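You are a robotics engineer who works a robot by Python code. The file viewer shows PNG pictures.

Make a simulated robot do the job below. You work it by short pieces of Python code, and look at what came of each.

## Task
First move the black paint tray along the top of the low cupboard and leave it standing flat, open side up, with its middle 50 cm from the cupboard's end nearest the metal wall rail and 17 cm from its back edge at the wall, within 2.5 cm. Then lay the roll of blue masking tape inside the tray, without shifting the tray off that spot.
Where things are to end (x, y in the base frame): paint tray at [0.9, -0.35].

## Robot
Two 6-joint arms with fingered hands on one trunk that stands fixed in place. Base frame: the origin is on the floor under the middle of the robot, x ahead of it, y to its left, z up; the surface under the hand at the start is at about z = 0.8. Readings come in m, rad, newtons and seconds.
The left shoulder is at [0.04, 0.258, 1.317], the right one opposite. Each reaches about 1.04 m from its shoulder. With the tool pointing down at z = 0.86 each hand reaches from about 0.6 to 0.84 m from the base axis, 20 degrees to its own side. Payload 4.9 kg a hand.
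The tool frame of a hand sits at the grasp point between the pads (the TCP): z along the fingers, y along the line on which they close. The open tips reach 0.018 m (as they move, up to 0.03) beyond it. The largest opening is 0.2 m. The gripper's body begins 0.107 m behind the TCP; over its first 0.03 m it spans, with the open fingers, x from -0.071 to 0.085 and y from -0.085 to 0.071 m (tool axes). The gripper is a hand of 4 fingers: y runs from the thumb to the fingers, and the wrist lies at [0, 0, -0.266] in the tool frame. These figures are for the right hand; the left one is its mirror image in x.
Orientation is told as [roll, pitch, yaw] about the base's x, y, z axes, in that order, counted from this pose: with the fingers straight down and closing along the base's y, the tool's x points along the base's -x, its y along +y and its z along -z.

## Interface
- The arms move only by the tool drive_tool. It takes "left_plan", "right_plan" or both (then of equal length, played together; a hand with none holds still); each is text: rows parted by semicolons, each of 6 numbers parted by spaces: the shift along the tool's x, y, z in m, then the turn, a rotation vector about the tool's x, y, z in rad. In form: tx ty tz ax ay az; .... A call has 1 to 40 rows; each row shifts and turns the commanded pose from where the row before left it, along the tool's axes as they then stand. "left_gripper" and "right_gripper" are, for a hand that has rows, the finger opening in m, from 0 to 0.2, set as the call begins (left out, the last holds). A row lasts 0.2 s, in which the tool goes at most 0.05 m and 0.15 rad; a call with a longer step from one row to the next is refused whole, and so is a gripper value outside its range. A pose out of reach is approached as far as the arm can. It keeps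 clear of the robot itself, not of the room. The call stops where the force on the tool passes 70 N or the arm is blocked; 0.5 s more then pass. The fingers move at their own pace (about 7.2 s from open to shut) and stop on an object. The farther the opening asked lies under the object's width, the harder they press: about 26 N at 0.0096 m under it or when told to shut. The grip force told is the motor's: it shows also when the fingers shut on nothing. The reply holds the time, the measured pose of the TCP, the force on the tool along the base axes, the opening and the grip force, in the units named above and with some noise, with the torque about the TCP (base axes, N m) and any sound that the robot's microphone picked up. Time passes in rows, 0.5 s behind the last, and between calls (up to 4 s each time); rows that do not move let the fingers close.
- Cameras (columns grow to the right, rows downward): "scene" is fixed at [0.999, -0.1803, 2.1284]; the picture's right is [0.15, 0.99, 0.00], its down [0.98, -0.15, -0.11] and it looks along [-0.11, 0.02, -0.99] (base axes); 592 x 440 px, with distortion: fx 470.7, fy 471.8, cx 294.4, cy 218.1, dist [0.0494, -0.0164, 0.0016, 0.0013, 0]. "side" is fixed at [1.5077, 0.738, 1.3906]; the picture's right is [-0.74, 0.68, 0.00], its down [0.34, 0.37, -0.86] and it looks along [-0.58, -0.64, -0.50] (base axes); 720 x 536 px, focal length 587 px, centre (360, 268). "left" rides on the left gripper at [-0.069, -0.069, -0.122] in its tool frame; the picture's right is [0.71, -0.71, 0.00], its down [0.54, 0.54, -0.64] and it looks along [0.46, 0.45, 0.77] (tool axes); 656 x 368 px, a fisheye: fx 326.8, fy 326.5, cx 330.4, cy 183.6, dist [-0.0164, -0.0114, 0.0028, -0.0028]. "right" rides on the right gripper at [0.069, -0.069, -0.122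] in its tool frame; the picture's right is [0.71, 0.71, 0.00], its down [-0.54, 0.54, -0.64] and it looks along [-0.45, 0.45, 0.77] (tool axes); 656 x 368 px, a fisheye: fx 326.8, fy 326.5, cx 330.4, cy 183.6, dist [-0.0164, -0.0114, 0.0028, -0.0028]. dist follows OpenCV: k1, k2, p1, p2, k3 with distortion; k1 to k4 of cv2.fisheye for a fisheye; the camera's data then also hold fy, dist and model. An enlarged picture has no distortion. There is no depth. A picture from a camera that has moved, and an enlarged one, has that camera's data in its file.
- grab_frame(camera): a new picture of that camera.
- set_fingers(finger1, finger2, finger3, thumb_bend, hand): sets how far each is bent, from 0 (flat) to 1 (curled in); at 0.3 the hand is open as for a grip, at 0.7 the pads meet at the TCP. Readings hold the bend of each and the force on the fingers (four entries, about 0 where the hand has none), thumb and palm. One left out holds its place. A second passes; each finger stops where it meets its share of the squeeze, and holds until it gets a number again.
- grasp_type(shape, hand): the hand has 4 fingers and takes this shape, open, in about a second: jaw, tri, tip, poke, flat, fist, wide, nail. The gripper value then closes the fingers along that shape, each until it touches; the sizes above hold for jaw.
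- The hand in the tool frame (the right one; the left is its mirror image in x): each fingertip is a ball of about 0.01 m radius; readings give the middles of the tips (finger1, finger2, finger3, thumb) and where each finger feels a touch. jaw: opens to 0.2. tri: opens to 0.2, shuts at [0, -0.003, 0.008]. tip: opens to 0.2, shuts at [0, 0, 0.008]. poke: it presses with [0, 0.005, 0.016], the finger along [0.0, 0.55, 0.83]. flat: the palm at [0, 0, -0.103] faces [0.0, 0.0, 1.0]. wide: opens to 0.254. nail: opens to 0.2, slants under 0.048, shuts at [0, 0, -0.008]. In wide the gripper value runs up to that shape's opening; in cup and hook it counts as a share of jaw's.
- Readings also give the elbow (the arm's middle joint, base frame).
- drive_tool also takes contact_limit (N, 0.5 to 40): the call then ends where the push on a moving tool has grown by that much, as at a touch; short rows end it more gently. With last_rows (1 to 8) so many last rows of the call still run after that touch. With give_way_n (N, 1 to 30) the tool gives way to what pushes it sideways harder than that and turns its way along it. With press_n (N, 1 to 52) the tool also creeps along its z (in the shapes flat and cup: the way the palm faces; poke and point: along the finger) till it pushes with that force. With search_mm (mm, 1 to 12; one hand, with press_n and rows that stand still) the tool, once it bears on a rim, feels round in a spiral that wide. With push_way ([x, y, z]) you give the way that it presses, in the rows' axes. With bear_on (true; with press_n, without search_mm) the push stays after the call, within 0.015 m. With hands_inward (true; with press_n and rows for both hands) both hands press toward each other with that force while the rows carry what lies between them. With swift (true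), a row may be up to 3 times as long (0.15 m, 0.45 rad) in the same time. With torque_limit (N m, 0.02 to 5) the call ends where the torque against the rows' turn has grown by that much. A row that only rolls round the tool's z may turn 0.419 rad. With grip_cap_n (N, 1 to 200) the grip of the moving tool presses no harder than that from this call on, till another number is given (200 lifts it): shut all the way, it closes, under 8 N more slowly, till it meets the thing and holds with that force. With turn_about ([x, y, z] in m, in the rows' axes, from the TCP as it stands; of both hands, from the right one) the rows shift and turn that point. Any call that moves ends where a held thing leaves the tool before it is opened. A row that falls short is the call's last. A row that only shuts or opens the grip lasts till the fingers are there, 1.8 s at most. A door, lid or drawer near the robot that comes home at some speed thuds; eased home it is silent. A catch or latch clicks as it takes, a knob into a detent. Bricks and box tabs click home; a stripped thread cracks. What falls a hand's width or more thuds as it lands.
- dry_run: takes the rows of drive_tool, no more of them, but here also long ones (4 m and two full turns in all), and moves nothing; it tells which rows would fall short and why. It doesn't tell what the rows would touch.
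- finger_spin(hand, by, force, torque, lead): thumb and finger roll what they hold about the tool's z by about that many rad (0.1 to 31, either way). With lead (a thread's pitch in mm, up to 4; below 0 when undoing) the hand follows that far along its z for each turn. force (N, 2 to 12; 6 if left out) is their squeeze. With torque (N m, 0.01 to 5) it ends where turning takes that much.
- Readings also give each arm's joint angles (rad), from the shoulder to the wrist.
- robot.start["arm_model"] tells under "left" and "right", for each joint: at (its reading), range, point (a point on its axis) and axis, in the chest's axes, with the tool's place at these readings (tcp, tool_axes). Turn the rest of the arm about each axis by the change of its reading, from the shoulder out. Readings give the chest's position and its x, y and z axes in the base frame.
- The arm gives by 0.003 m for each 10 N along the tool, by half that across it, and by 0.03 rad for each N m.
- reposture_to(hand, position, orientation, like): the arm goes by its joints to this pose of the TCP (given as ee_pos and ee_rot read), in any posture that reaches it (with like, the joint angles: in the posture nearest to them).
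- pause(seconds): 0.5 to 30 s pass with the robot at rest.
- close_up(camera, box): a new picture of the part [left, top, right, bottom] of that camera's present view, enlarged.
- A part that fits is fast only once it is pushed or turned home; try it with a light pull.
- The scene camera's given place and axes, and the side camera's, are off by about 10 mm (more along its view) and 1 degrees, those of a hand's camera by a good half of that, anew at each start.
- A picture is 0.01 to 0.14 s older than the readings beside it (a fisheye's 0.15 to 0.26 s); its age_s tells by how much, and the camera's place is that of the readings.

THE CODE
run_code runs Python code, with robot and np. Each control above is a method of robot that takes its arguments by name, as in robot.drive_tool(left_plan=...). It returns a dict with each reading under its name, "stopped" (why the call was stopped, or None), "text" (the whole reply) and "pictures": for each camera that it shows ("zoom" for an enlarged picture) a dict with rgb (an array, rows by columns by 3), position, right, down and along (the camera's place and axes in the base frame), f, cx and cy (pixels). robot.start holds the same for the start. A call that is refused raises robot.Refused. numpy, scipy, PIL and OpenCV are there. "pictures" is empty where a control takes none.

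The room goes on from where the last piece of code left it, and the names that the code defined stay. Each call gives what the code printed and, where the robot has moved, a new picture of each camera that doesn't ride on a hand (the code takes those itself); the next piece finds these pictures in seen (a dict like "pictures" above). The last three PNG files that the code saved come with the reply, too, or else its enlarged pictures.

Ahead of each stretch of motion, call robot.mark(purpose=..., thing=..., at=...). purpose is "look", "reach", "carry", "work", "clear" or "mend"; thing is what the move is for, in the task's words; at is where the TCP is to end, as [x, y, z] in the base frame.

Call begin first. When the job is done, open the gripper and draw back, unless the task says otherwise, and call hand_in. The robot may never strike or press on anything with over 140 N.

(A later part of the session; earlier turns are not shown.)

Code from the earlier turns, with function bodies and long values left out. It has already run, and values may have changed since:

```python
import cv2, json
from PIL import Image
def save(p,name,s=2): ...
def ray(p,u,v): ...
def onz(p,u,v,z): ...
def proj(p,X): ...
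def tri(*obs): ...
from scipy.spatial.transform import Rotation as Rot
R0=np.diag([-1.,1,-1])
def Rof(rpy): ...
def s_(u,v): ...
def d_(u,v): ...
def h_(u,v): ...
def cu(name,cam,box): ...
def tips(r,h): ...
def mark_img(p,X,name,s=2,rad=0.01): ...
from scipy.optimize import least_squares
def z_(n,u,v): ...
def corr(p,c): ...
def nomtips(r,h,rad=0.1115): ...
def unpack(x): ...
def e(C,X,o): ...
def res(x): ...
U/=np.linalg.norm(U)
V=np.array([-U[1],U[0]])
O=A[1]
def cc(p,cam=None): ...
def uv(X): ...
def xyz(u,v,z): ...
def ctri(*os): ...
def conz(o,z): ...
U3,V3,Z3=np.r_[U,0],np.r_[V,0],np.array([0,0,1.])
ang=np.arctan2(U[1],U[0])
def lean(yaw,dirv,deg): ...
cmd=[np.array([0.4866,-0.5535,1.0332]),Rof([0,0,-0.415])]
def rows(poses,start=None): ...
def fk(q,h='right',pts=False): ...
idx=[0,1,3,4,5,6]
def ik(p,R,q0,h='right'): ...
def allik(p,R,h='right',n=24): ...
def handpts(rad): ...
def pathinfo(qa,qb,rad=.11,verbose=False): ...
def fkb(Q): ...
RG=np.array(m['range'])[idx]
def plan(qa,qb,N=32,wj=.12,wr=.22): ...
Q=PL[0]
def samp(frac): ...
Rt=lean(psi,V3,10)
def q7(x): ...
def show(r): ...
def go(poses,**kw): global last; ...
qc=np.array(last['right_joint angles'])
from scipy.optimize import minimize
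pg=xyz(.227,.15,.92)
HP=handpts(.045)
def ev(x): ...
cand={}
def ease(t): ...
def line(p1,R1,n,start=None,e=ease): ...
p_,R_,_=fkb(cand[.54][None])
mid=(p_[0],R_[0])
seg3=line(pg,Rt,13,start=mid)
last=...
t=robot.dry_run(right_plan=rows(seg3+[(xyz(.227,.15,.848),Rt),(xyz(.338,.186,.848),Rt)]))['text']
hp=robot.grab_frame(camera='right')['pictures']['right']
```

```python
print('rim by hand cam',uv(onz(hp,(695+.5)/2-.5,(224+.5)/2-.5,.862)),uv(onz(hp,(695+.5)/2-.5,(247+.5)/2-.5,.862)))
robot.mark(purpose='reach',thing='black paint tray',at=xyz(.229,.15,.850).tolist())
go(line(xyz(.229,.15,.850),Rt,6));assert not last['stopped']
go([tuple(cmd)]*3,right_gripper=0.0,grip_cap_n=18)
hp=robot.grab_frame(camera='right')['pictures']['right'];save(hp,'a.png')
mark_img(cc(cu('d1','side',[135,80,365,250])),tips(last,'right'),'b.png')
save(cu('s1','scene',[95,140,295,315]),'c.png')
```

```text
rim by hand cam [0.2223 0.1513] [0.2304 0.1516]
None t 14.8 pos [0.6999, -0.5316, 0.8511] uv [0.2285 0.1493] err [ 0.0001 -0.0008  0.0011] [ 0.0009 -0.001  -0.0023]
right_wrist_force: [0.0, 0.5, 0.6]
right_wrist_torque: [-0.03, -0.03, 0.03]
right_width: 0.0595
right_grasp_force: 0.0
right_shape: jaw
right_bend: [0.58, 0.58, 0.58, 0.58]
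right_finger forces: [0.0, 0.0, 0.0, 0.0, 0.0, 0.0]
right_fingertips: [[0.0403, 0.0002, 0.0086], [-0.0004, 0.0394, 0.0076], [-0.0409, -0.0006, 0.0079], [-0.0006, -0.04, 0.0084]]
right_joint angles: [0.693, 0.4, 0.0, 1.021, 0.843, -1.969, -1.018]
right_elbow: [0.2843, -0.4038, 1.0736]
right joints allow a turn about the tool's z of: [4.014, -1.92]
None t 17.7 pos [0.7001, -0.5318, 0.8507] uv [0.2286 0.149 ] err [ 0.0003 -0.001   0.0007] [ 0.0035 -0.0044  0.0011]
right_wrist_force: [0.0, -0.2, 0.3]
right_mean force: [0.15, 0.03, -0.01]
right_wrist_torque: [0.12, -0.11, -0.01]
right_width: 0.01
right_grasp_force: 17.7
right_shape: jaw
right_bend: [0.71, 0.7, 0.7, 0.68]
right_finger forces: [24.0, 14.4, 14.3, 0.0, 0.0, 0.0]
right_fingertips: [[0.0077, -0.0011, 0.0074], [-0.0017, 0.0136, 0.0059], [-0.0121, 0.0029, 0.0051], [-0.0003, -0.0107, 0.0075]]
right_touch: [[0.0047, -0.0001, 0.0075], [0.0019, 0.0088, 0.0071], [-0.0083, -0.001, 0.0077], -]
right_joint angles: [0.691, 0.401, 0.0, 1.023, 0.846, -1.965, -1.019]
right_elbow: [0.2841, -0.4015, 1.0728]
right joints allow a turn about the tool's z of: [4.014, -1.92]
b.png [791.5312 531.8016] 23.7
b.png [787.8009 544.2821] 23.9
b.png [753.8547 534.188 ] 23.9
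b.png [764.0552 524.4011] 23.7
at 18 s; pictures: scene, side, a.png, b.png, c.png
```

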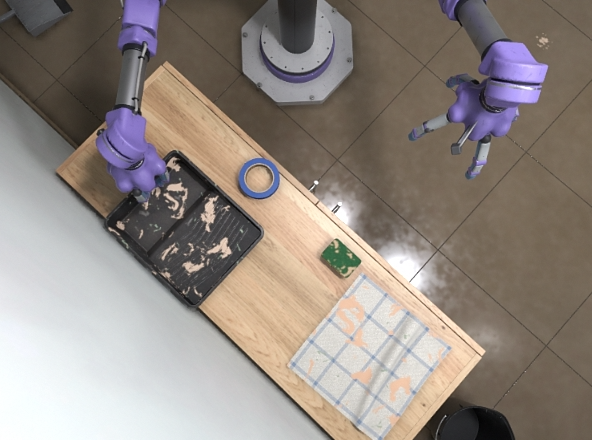

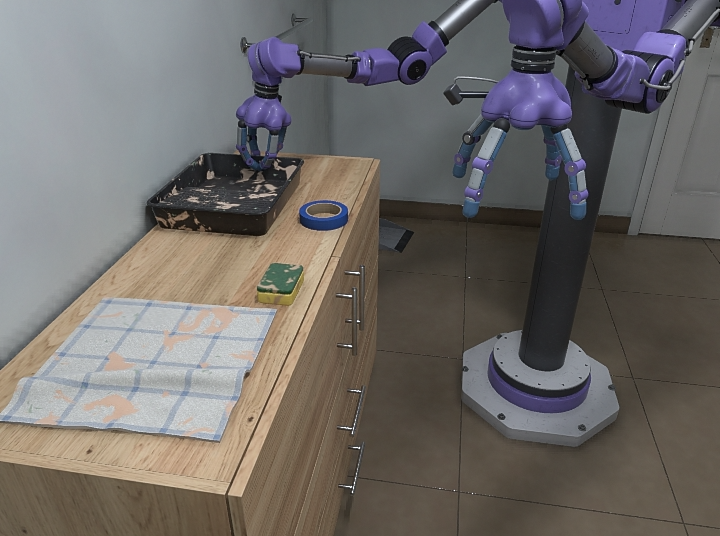

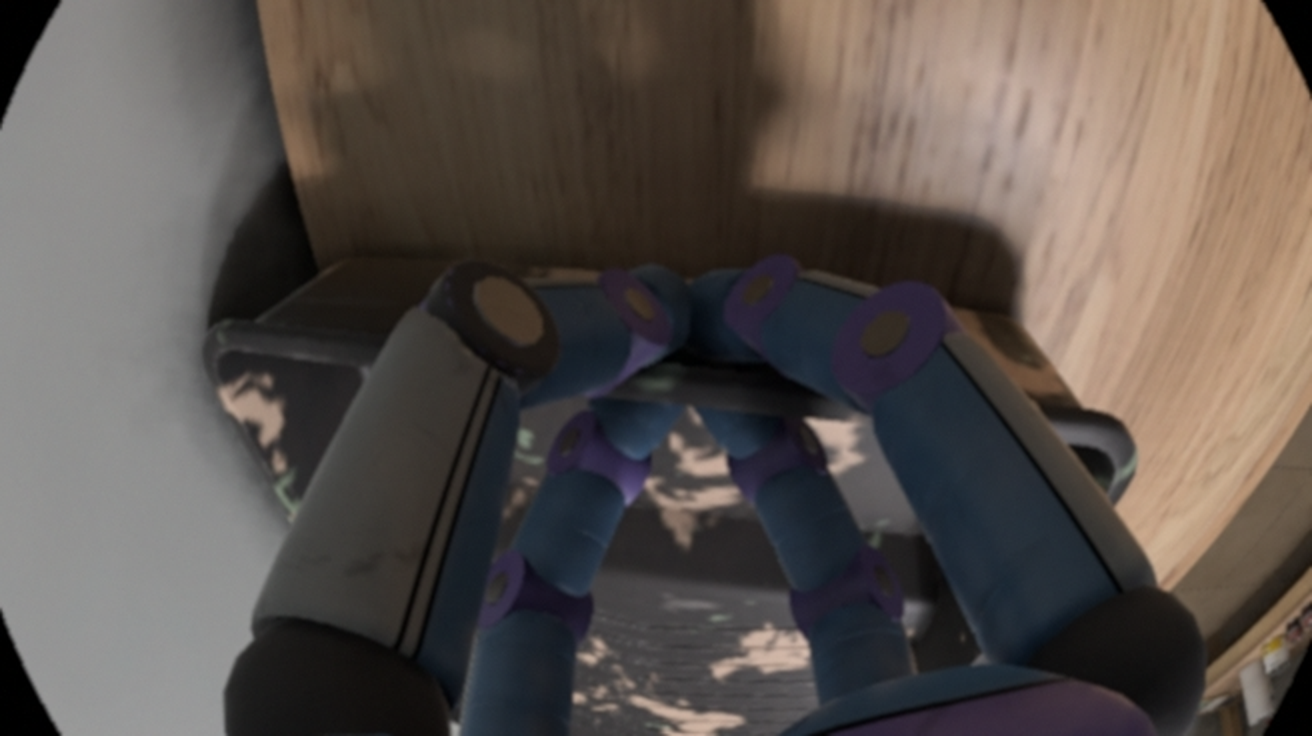

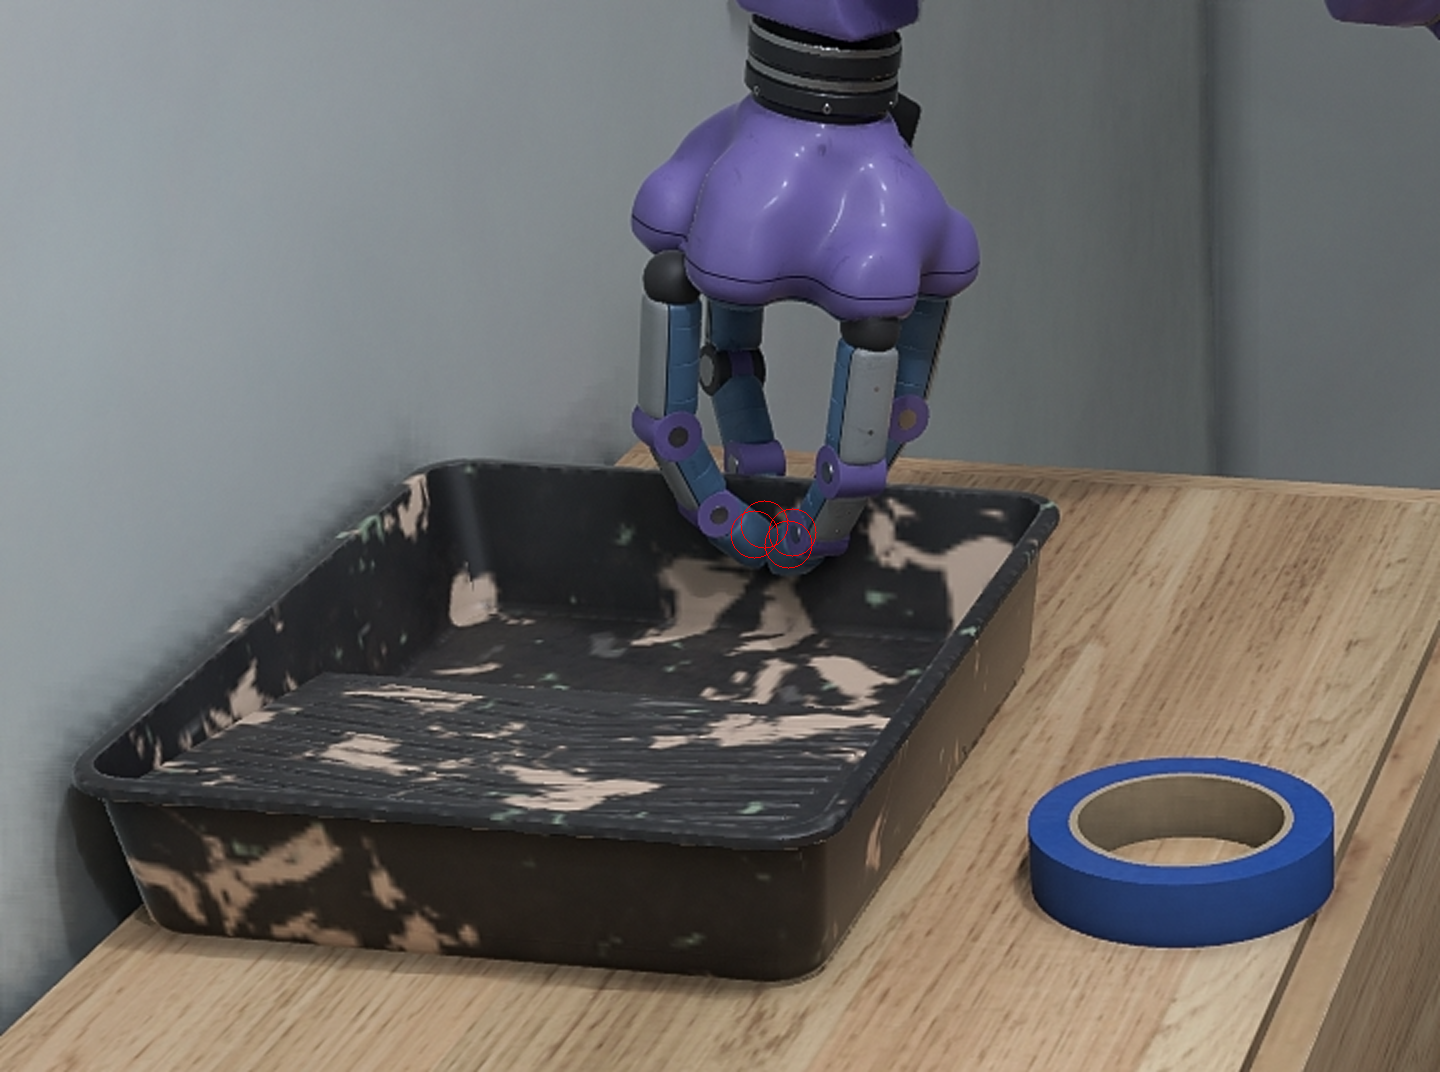

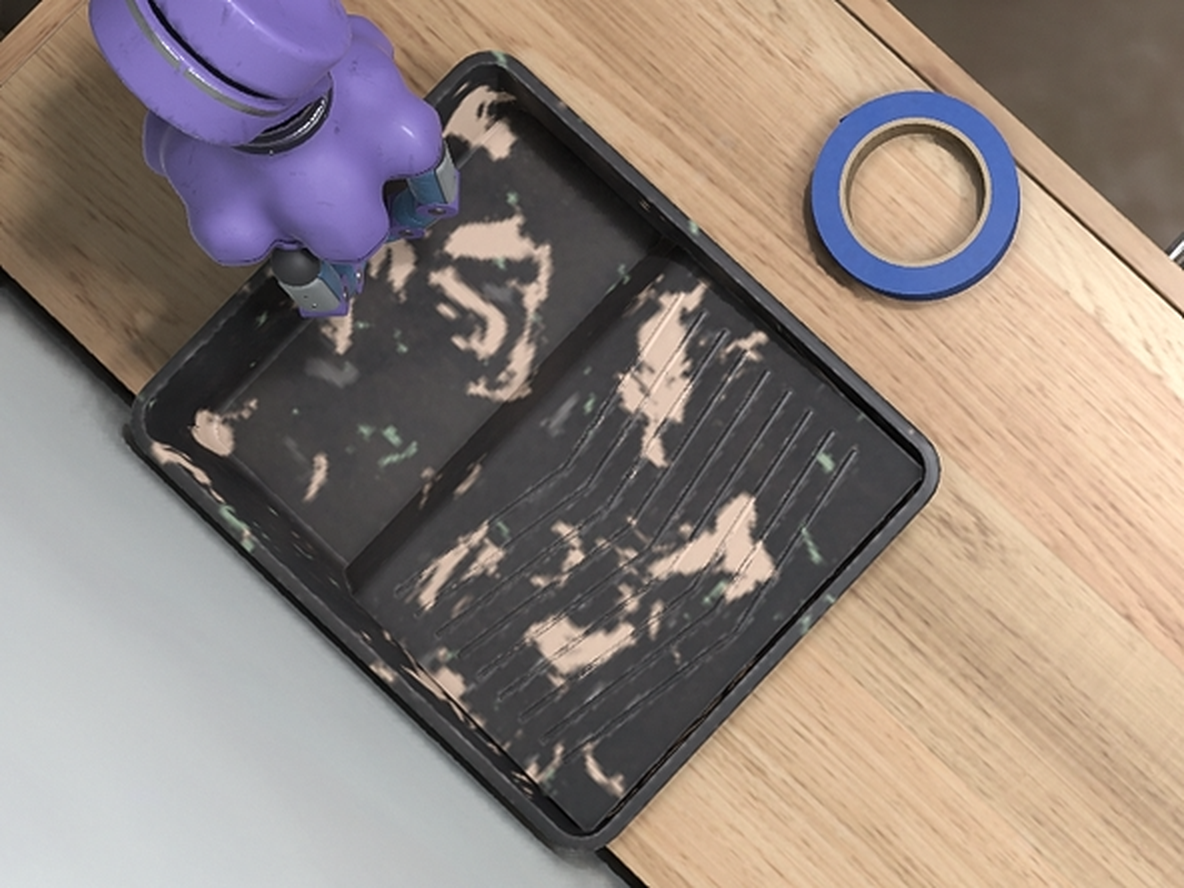

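```python
def rect(p,z,u0=.15,u1=.85,v0=-.05,v1=.47,res=.0005):
    us=np.arange(u0,u1,res);vs=np.arange(v1,v0,-res);uu,vv=np.meshgrid(us,vs)
    X=np.c_[O+uu.reshape(-1,1)*U+vv.reshape(-1,1)*V,np.full(uu.size,z)]-p['position']
    d=X@p['along'];mx=(p['f']*(X@p['right'])/d+p['cx']).reshape(uu.shape);my=(p['f']*(X@p['down'])/d+p['cy']).reshape(uu.shape)
    return cv2.remap(p['rgb'],mx.astype('f4'),my.astype('f4'),cv2.INTER_CUBIC,borderValue=(255,255,255)),us,vs
def traypose(name='a.png'):
    z=cc(cu('s2','scene',[90,130,350,360]));im,us,vs=rect(z,.862)
    g=im.max(2);mk=(g<105).astype('u1');mk=cv2.morphologyEx(mk,cv2.MORPH_OPEN,np.ones((7,7)))
    n,lab,stt,_=cv2.connectedComponentsWithStats(mk);mk=lab==1+np.argmax(stt[1:,4])
    far=np.array([(vs[i],us[np.where(mk[i])[0].max()]) for i in range(len(vs)) if .08<vs[i]<.23 and mk[i].any()])
    from scipy.stats import theilslopes as ts
    a,b=ts(far[:,1],far[:,0])[:2];uf=b+a*.15
    fr=np.array([(us[j],vs[np.where(mk[:,j])[0].min()]) for j in range(len(us)) if uf-.28<us[j]<uf-.04 and mk[:,j].any()])
    c,d=ts(fr[:,1],fr[:,0])[:2];cn=np.linalg.solve([[1,-a],[-c,1]],[b,d]);th=np.arctan((c-a)/2)
    e1,e2=np.array([np.cos(th),np.sin(th)]),np.array([-np.sin(th),np.cos(th)]);ce=cn-.17*e1-.14*e2
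    pts=np.array([ce+i*.17*e1+j*.14*e2 for i,j in [(1,1),(1,-1),(-1,-1),(-1,1)]])
    cv2.polylines(im,[np.c_[(pts[:,0]-us[0])/.0005,(vs[0]-pts[:,1])/.0005].round().astype('i4')],True,(255,0,0),1)
    Image.fromarray(im).save(name);print('tray centre uv',ce,'xy',xyz(*ce,0)[:2],'deg',np.degrees([c,-a]));return ce,th
traypose()
robot.mark(purpose='carry',thing='black paint tray',at=xyz(.339,.185,.850).tolist())
go(line(xyz(.284,.170,.850),Rt,8))
ce,th=traypose()
```

```text
tray centre uv [0.3895 0.134 ] xy [ 0.8367 -0.4454] deg [ 0. -0.]
None t 19.7 pos [0.7318, -0.4796, 0.8507] uv [0.2856 0.171 ] err [0.0006 0.0017 0.0007] [ 0.0031 -0.0073 -0.0009]
right_wrist_force: [-0.2, -0.2, 0.0]
right_wrist_torque: [0.18, -0.16, -0.03]
right_width: 0.0101
right_grasp_force: 18.3
right_shape: jaw
right_bend: [0.71, 0.7, 0.7, 0.68]
right_finger forces: [25.2, 16.9, 15.0, 0.0, 20.7, 0.0]
right_fingertips: [[0.0077, -0.0011, 0.0074], [-0.0017, 0.0136, 0.0059], [-0.0136, 0.0008, 0.0043], [-0.0003, -0.0107, 0.0075]]
right_touch: [[0.0029, 0.0008, 0.0065], [0.0017, 0.0092, 0.0082], [-0.0077, -0.0021, 0.0068], [-0.0013, -0.0109, -0.001]]
right_joint angles: [0.768, 0.298, 0.0, 0.935, 0.733, -1.936, -1.0]
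right_elbow: [0.3131, -0.3664, 1.0851]
right joints allow a turn about the tool's z of: [4.014, -1.92]
tray centre uv [0.4418 0.1436] xy [ 0.8722 -0.4058] deg [-2.2037 -0.    ]
at 20 s; pictures: scene, side, a.png
```

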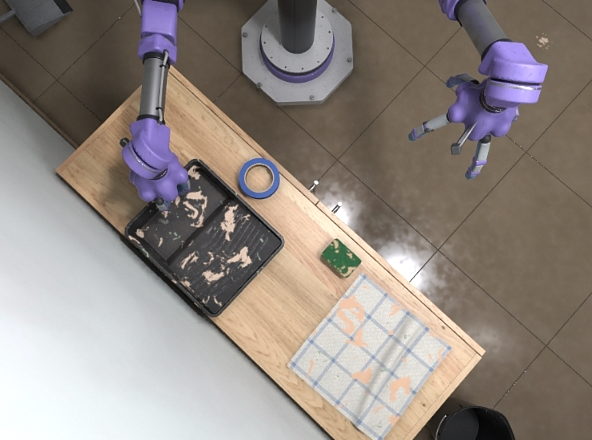

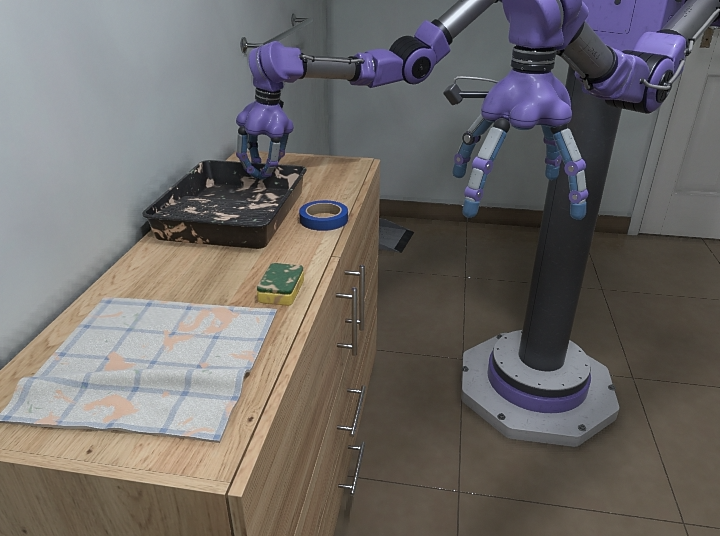

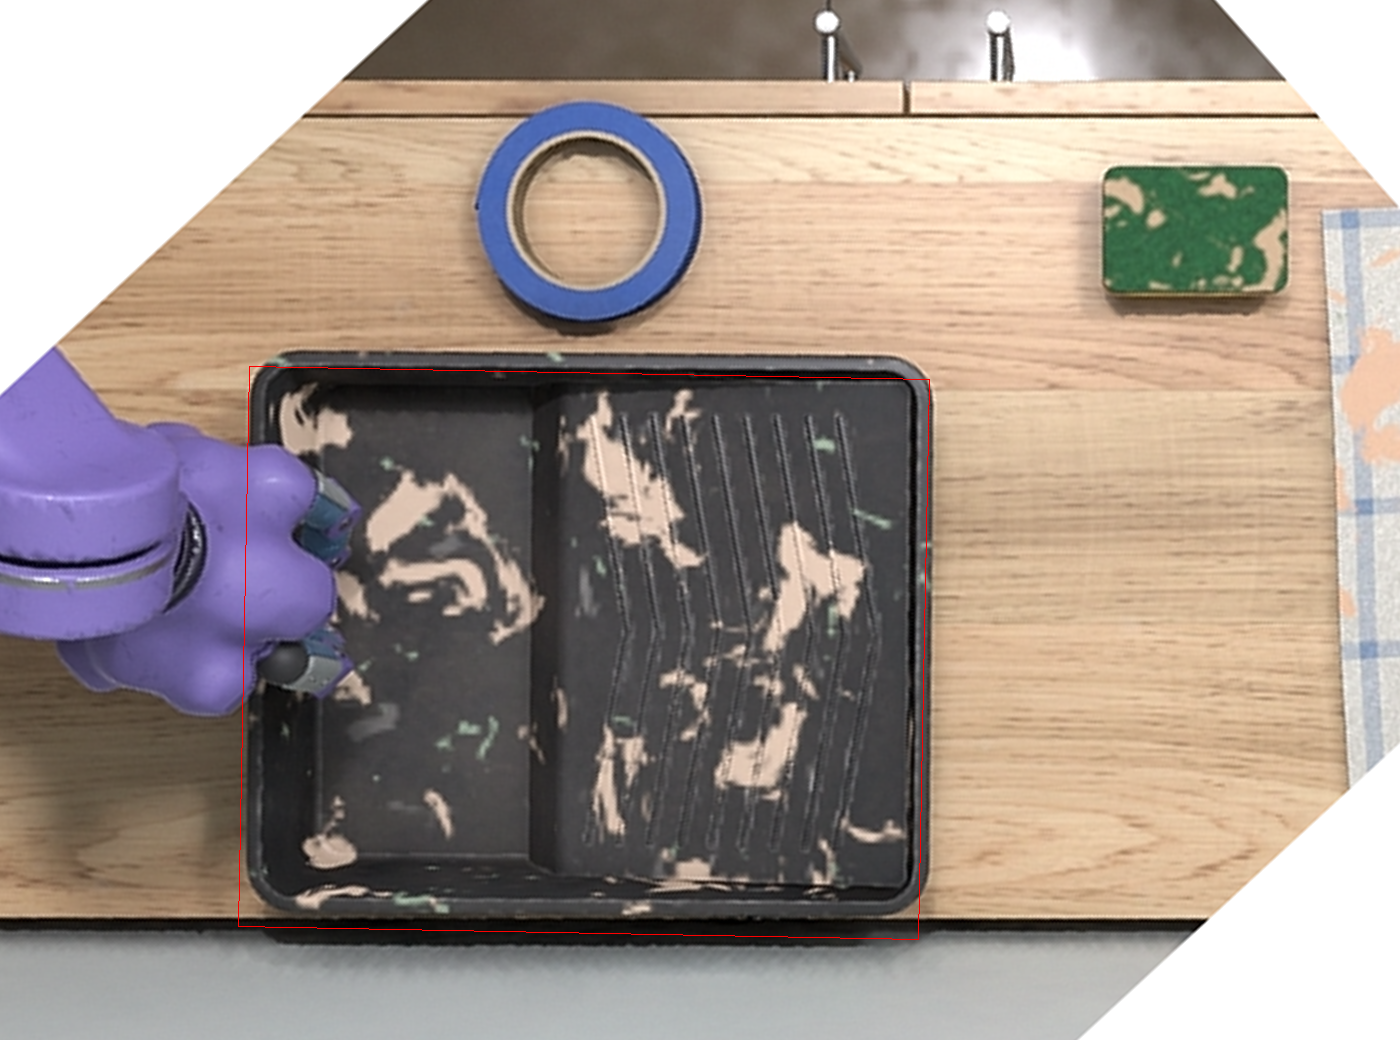

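```python
def traypose(name='a.png'):
    z=cc(cu('s2','scene',[90,130,350,360]));im,us,vs=rect(z,.862)
    f=im.astype(int);mk=((f[...,0]<140)&(np.abs(f[...,0]-f[...,2])<25)).astype('u1');mk=cv2.morphologyEx(mk,cv2.MORPH_OPEN,np.ones((7,7)))
    n,lab,stt,_=cv2.connectedComponentsWithStats(mk);mk=lab==1+np.argmax(stt[1:,4])
    def fit(x,y): return least_squares(lambda k:k[0]*x+k[1]-y,[0,np.median(y)],loss='cauchy',f_scale=.0007).x
    far=np.array([(vs[i],us[np.where(mk[i])[0].max()]) for i in range(len(vs)) if .08<vs[i]<.26 and mk[i].any()])
    a,b=fit(*far.T);uf=b+a*.15
    fr=np.array([(us[j],vs[np.where(mk[:,j])[0].min()]) for j in range(len(us)) if uf-.28<us[j]<uf-.04 and mk[:,j].any()])
    c,d=fit(*fr.T);cn=np.linalg.solve([[1,-a],[-c,1]],[b,d]);th=np.arctan((c-a)/2)
    e1,e2=np.array([np.cos(th),np.sin(th)]),np.array([-np.sin(th),np.cos(th)]);ce=cn-.1705*e1-.14*e2
    pts=np.array([ce+i*.1705*e1+j*.14*e2 for i,j in [(1,1),(1,-1),(-1,-1),(-1,1)]])
    cv2.polylines(im,[np.c_[(pts[:,0]-us[0])/.0005,(vs[0]-pts[:,1])/.0005].round().astype('i4')],True,(255,0,0),1)
    Image.fromarray(im).save(name);print('tray centre uv',ce,'xy',xyz(*ce,0)[:2],'deg',np.degrees([c,-a]));return ce,th
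ce,th=traypose();assert np.linalg.norm(ce-[.445,.1535])<.004
d=np.array([.4995,.1695])-ce;tgt=cmd[0]+d[0]*U3+d[1]*V3
robot.mark(purpose='carry',thing='black paint tray',at=tgt.tolist())
go(line(tgt,Rt,8))
ce,th=traypose();save(cu('d1','side',[115,110,365,290]),'b.png')
```

```text
tray centre uv [0.4443 0.1531] xy [ 0.8684 -0.3968] deg [-0.4875 -0.5326]
None t 21.8 pos [0.7661, -0.4338, 0.8506] uv [0.3407 0.1863] err [0.0013 0.0008 0.0006] [ 0.0031 -0.0073 -0.0009]
right_wrist_force: [0.2, 0.3, -0.5]
right_wrist_torque: [0.16, -0.2, -0.03]
right_width: 0.0102
right_grasp_force: 18.0
right_shape: jaw
right_bend: [0.71, 0.7, 0.7, 0.68]
right_finger forces: [26.8, 17.6, 14.9, 0.0, 20.1, 0.0]
right_fingertips: [[0.0093, 0.0, 0.0067], [-0.0006, 0.0132, 0.0057], [-0.0129, 0.0025, 0.0059], [-0.0001, -0.0121, 0.0076]]
right_touch: [[0.0037, 0.0007, 0.0066], [0.003, 0.0089, 0.0086], [-0.0081, -0.0032, 0.0083], [-0.001, -0.0114, -0.0014]]
right_joint angles: [0.878, 0.209, 0.0, 0.771, 0.604, -1.85, -1.007]
right_elbow: [0.3445, -0.334, 1.1096]
right joints allow a turn about the tool's z of: [4.014, -1.92]
tray centre uv [0.4997 0.17  ] xy [ 0.9019 -0.3496] deg [-0.1982 -0.2044]
at 22 s; pictures: scene, side, a.png, b.png
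```

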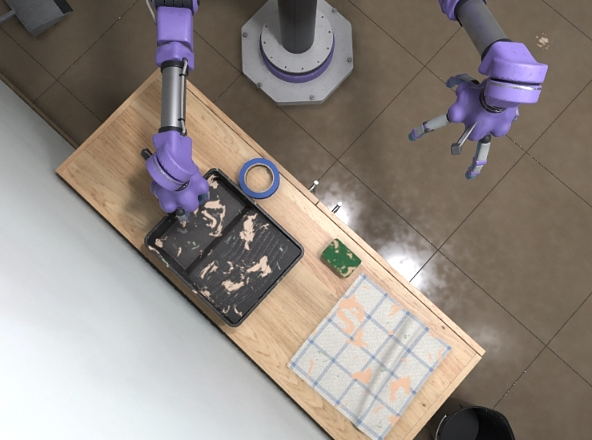

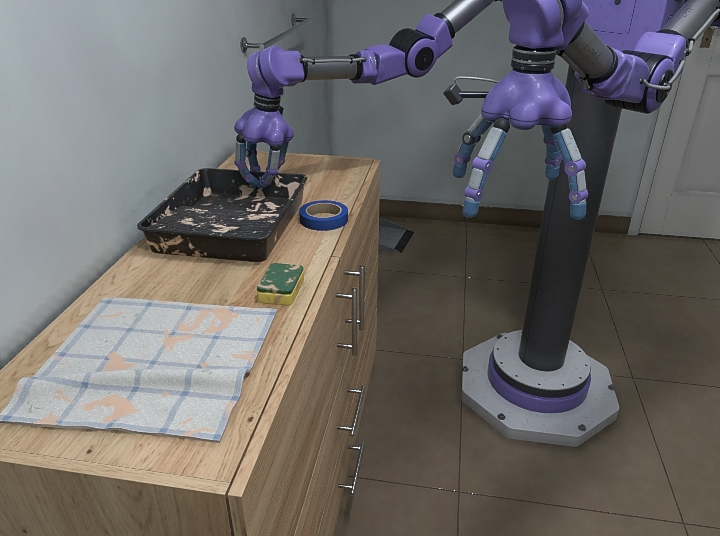

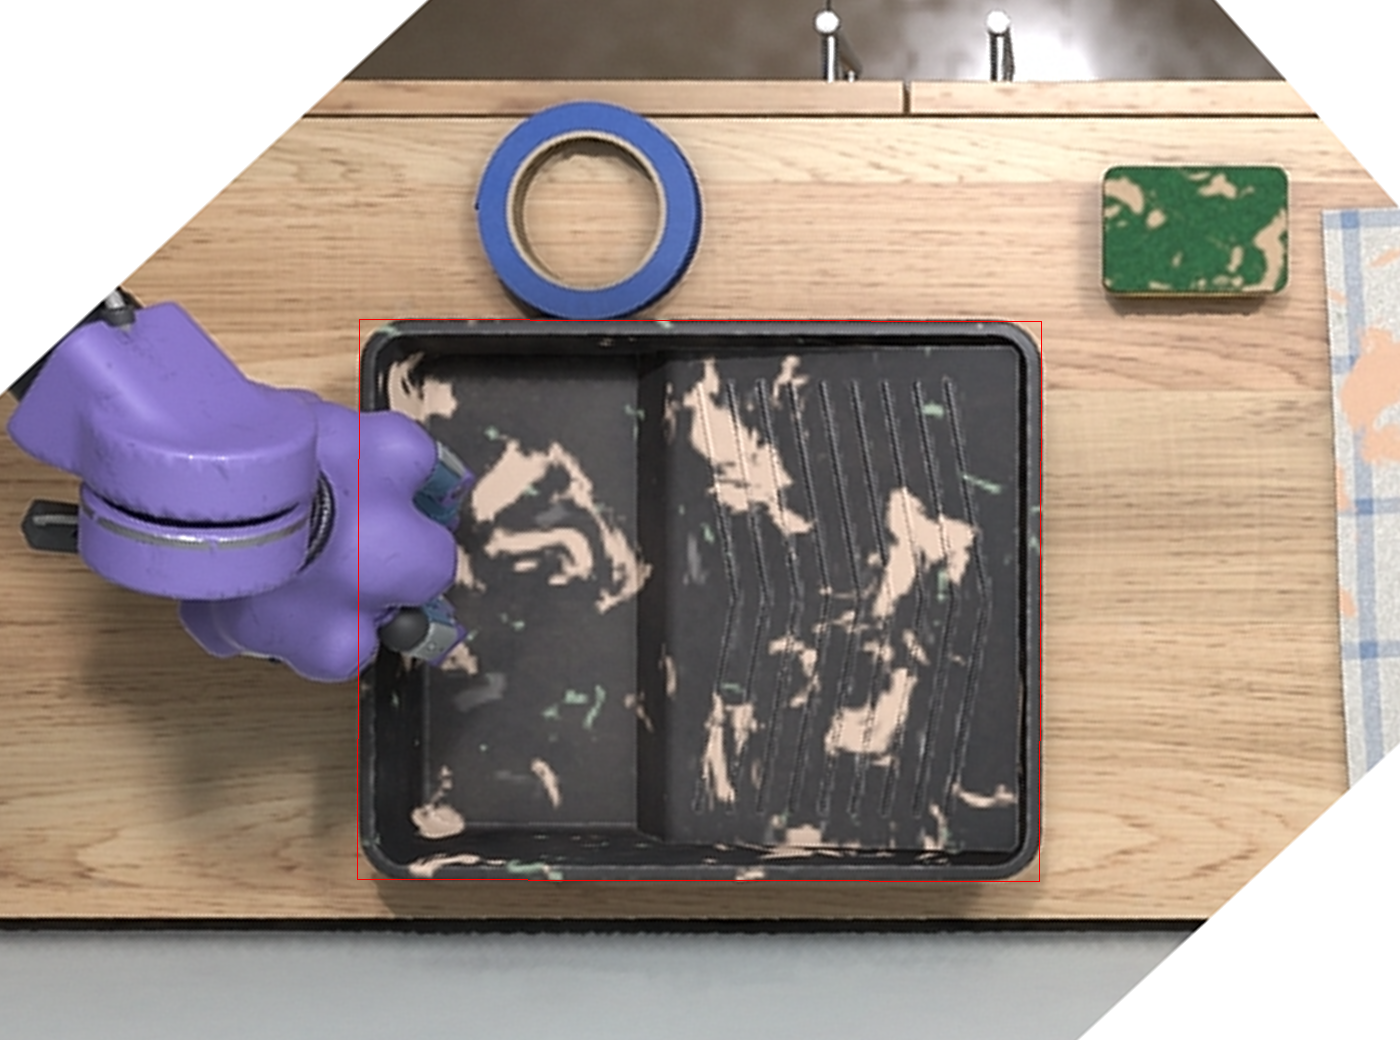

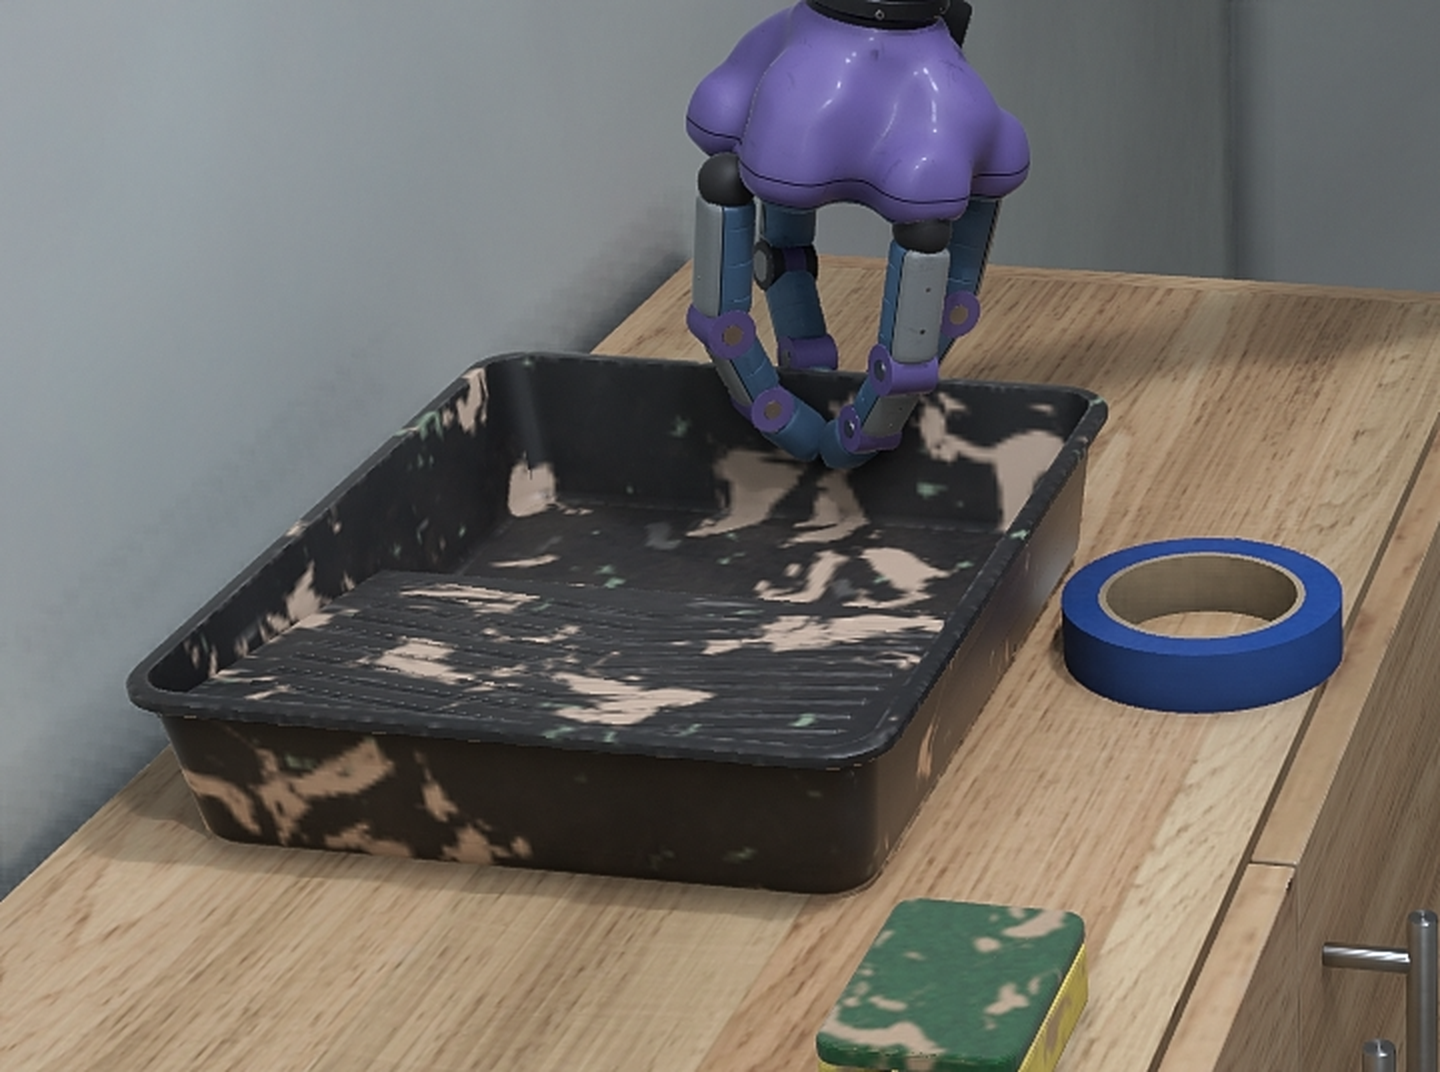

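```python
from math import comb
def bez(ctrl,R1,n,start=None,r0=0.,r1=1.):
    p0,Ra=start or cmd;Pn=np.array([p0]+list(ctrl));k=len(Pn)-1
    T=np.linspace(0,1,400);Bz=sum(comb(k,i)*(T**i*(1-T)**(k-i))[:,None]*Pn[i] for i in range(k+1))
    L=np.r_[0,np.cumsum(np.linalg.norm(np.diff(Bz,axis=0),axis=1))];L/=L[-1];rv=Rot.from_matrix(Ra.T@R1).as_rotvec();out=[]
    for i in range(1,n+1):
        s=ease(i/n);out.append((np.array([np.interp(s,L,Bz[:,c]) for c in range(3)]),Ra@Rot.from_rotvec(rv*np.clip((s-r0)/(r1-r0),0,1)).as_matrix()))
    return out
Rg=lean(ang,V3*.6-U3*.8,7.5)
Rm=Rt@Rot.from_rotvec(.45*Rot.from_matrix(Rt.T@Rg).as_rotvec()).as_matrix()
pm=xyz(.375,.275,.915)
up=bez([cmd[0]+[0,0,.05],cmd[0]+[0,0,.067],pm],Rm,9,r0=.28)
t=robot.dry_run(right_plan=rows(up+[(xyz(.4366,.416,.88),Rg),(xyz(.4366,.416,.82),Rg),(xyz(.4366,.42,.92),Rg),(xyz(.405,.212,.92),Rg),(xyz(.405,.212,.82),Rg)]))['text'];print(t);assert t.startswith('every')
robot.mark(purpose='clear',thing='black paint tray',at=pm.tolist())
go([tuple(cmd)],right_gripper=0.06);assert last['right_width']>.045
go(up);assert not last['stopped']
robot.mark(purpose='reach',thing='roll of blue masking tape',at=xyz(.4366,.416,.821).tolist())
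last=robot.grasp_type(shape='tip',hand='right');show(last)
hp=robot.grab_frame(camera='right')['pictures']['right'];save(hp,'c.png')
ce,th=traypose();mark_img(cc(cu('d1','side',[115,60,415,290])),tips(last,'right'),'b.png')
```

```text
every row is in reach
right fingertips at the last pose, as now bent (base frame): [[0.795, -0.38, 0.812], [0.795, -0.363, 0.813], [0.812, -0.366, 0.815], [0.81, -0.384, 0.814]]
None t 23.1 pos [0.7646, -0.4347, 0.8501] uv [0.339  0.1865] err [-0.0002 -0.0001  0.0001] [0.0001 0.0001 0.0006]
right_wrist_force: [-0.4, -1.0, 0.1]
right_mean force: [0.29, -0.08, -0.19]
right_wrist_torque: [0.0, 0.0, 0.01]
right_width: 0.0603
right_grasp_force: 0.0
right_shape: jaw
right_bend: [0.58, 0.58, 0.58, 0.58]
right_finger forces: [0.0, 0.1, 0.0, 0.1, 0.0, 0.0]
right_fingertips: [[0.0397, -0.0005, 0.0077], [-0.0003, 0.0402, 0.008], [-0.0395, 0.0006, 0.0078], [0.0004, -0.0399, 0.0077]]
right_joint angles: [0.881, 0.208, 0.0, 0.764, 0.599, -1.852, -1.007]
right_elbow: [0.3434, -0.334, 1.1114]
right joints allow a turn about the tool's z of: [4.014, -1.92]
None t 25.2 pos [0.7389, -0.3402, 0.9131] uv [0.3763 0.277 ] err [-0.0002  0.0024 -0.0019] [-0.0049 -0.0028 -0.002 ]
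right_wrist_force: [-0.6, -0.2, -0.5]
right_wrist_torque: [-0.03, -0.05, -0.01]
right_width: 0.0598
right_grasp_force: 0.0
right_shape: jaw
right_bend: [0.58, 0.58, 0.58, 0.58]
right_finger forces: [0.0, 0.0, 0.0, 0.0, 0.0, 0.1]
right_fingertips: [[0.039, 0.0, 0.0089], [-0.0003, 0.0402, 0.008], [-0.0394, 0.0005, 0.0081], [0.0004, -0.0399, 0.0077]]
right_joint angles: [0.757, 0.108, 0.0, 1.162, 0.801, -2.231, -1.066]
right_elbow: [0.3173, -0.3001, 1.0682]
right joints allow a turn about the tool's z of: [4.014, -1.92]
None t 26.1 pos [0.7389, -0.3405, 0.913] uv [0.3762 0.2768] err [-0.0002  0.0021 -0.002 ] [-0.0054 -0.0008 -0.003 ]
right_wrist_force: [-0.5, -0.1, 0.5]
right_wrist_torque: [0.04, 0.0, -0.05]
right_width: 0.1905
right_grasp_force: 0.0
right_shape: tip
right_bend: [0.0, 0.31, 0.0, 0.32]
right_finger forces: [0.0, 0.0, 0.1, 0.1, 0.0, 0.1]
right_fingertips: [[0.1381, 0.0, -0.0069], [0.0006, 0.1083, 0.0093], [-0.1428, 0.0004, -0.0104], [0.0003, -0.1095, 0.0086]]
right_joint angles: [0.759, 0.11, 0.0, 1.161, 0.803, -2.232, -1.066]
right_elbow: [0.3192, -0.2967, 1.0703]
tray centre uv [0.4989 0.1696] xy [ 0.9015 -0.3504] deg [-0.1115 -0.0308]
b.png [1004.379   416.0483] 18.6
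b.png [1005.3206  559.8033] 20.6
b.png [636.3836 506.8182] 21.8
b.png [673.8408 424.6368] 19.3
at 26 s; pictures: scene, side, c.png, a.png, b.png
```

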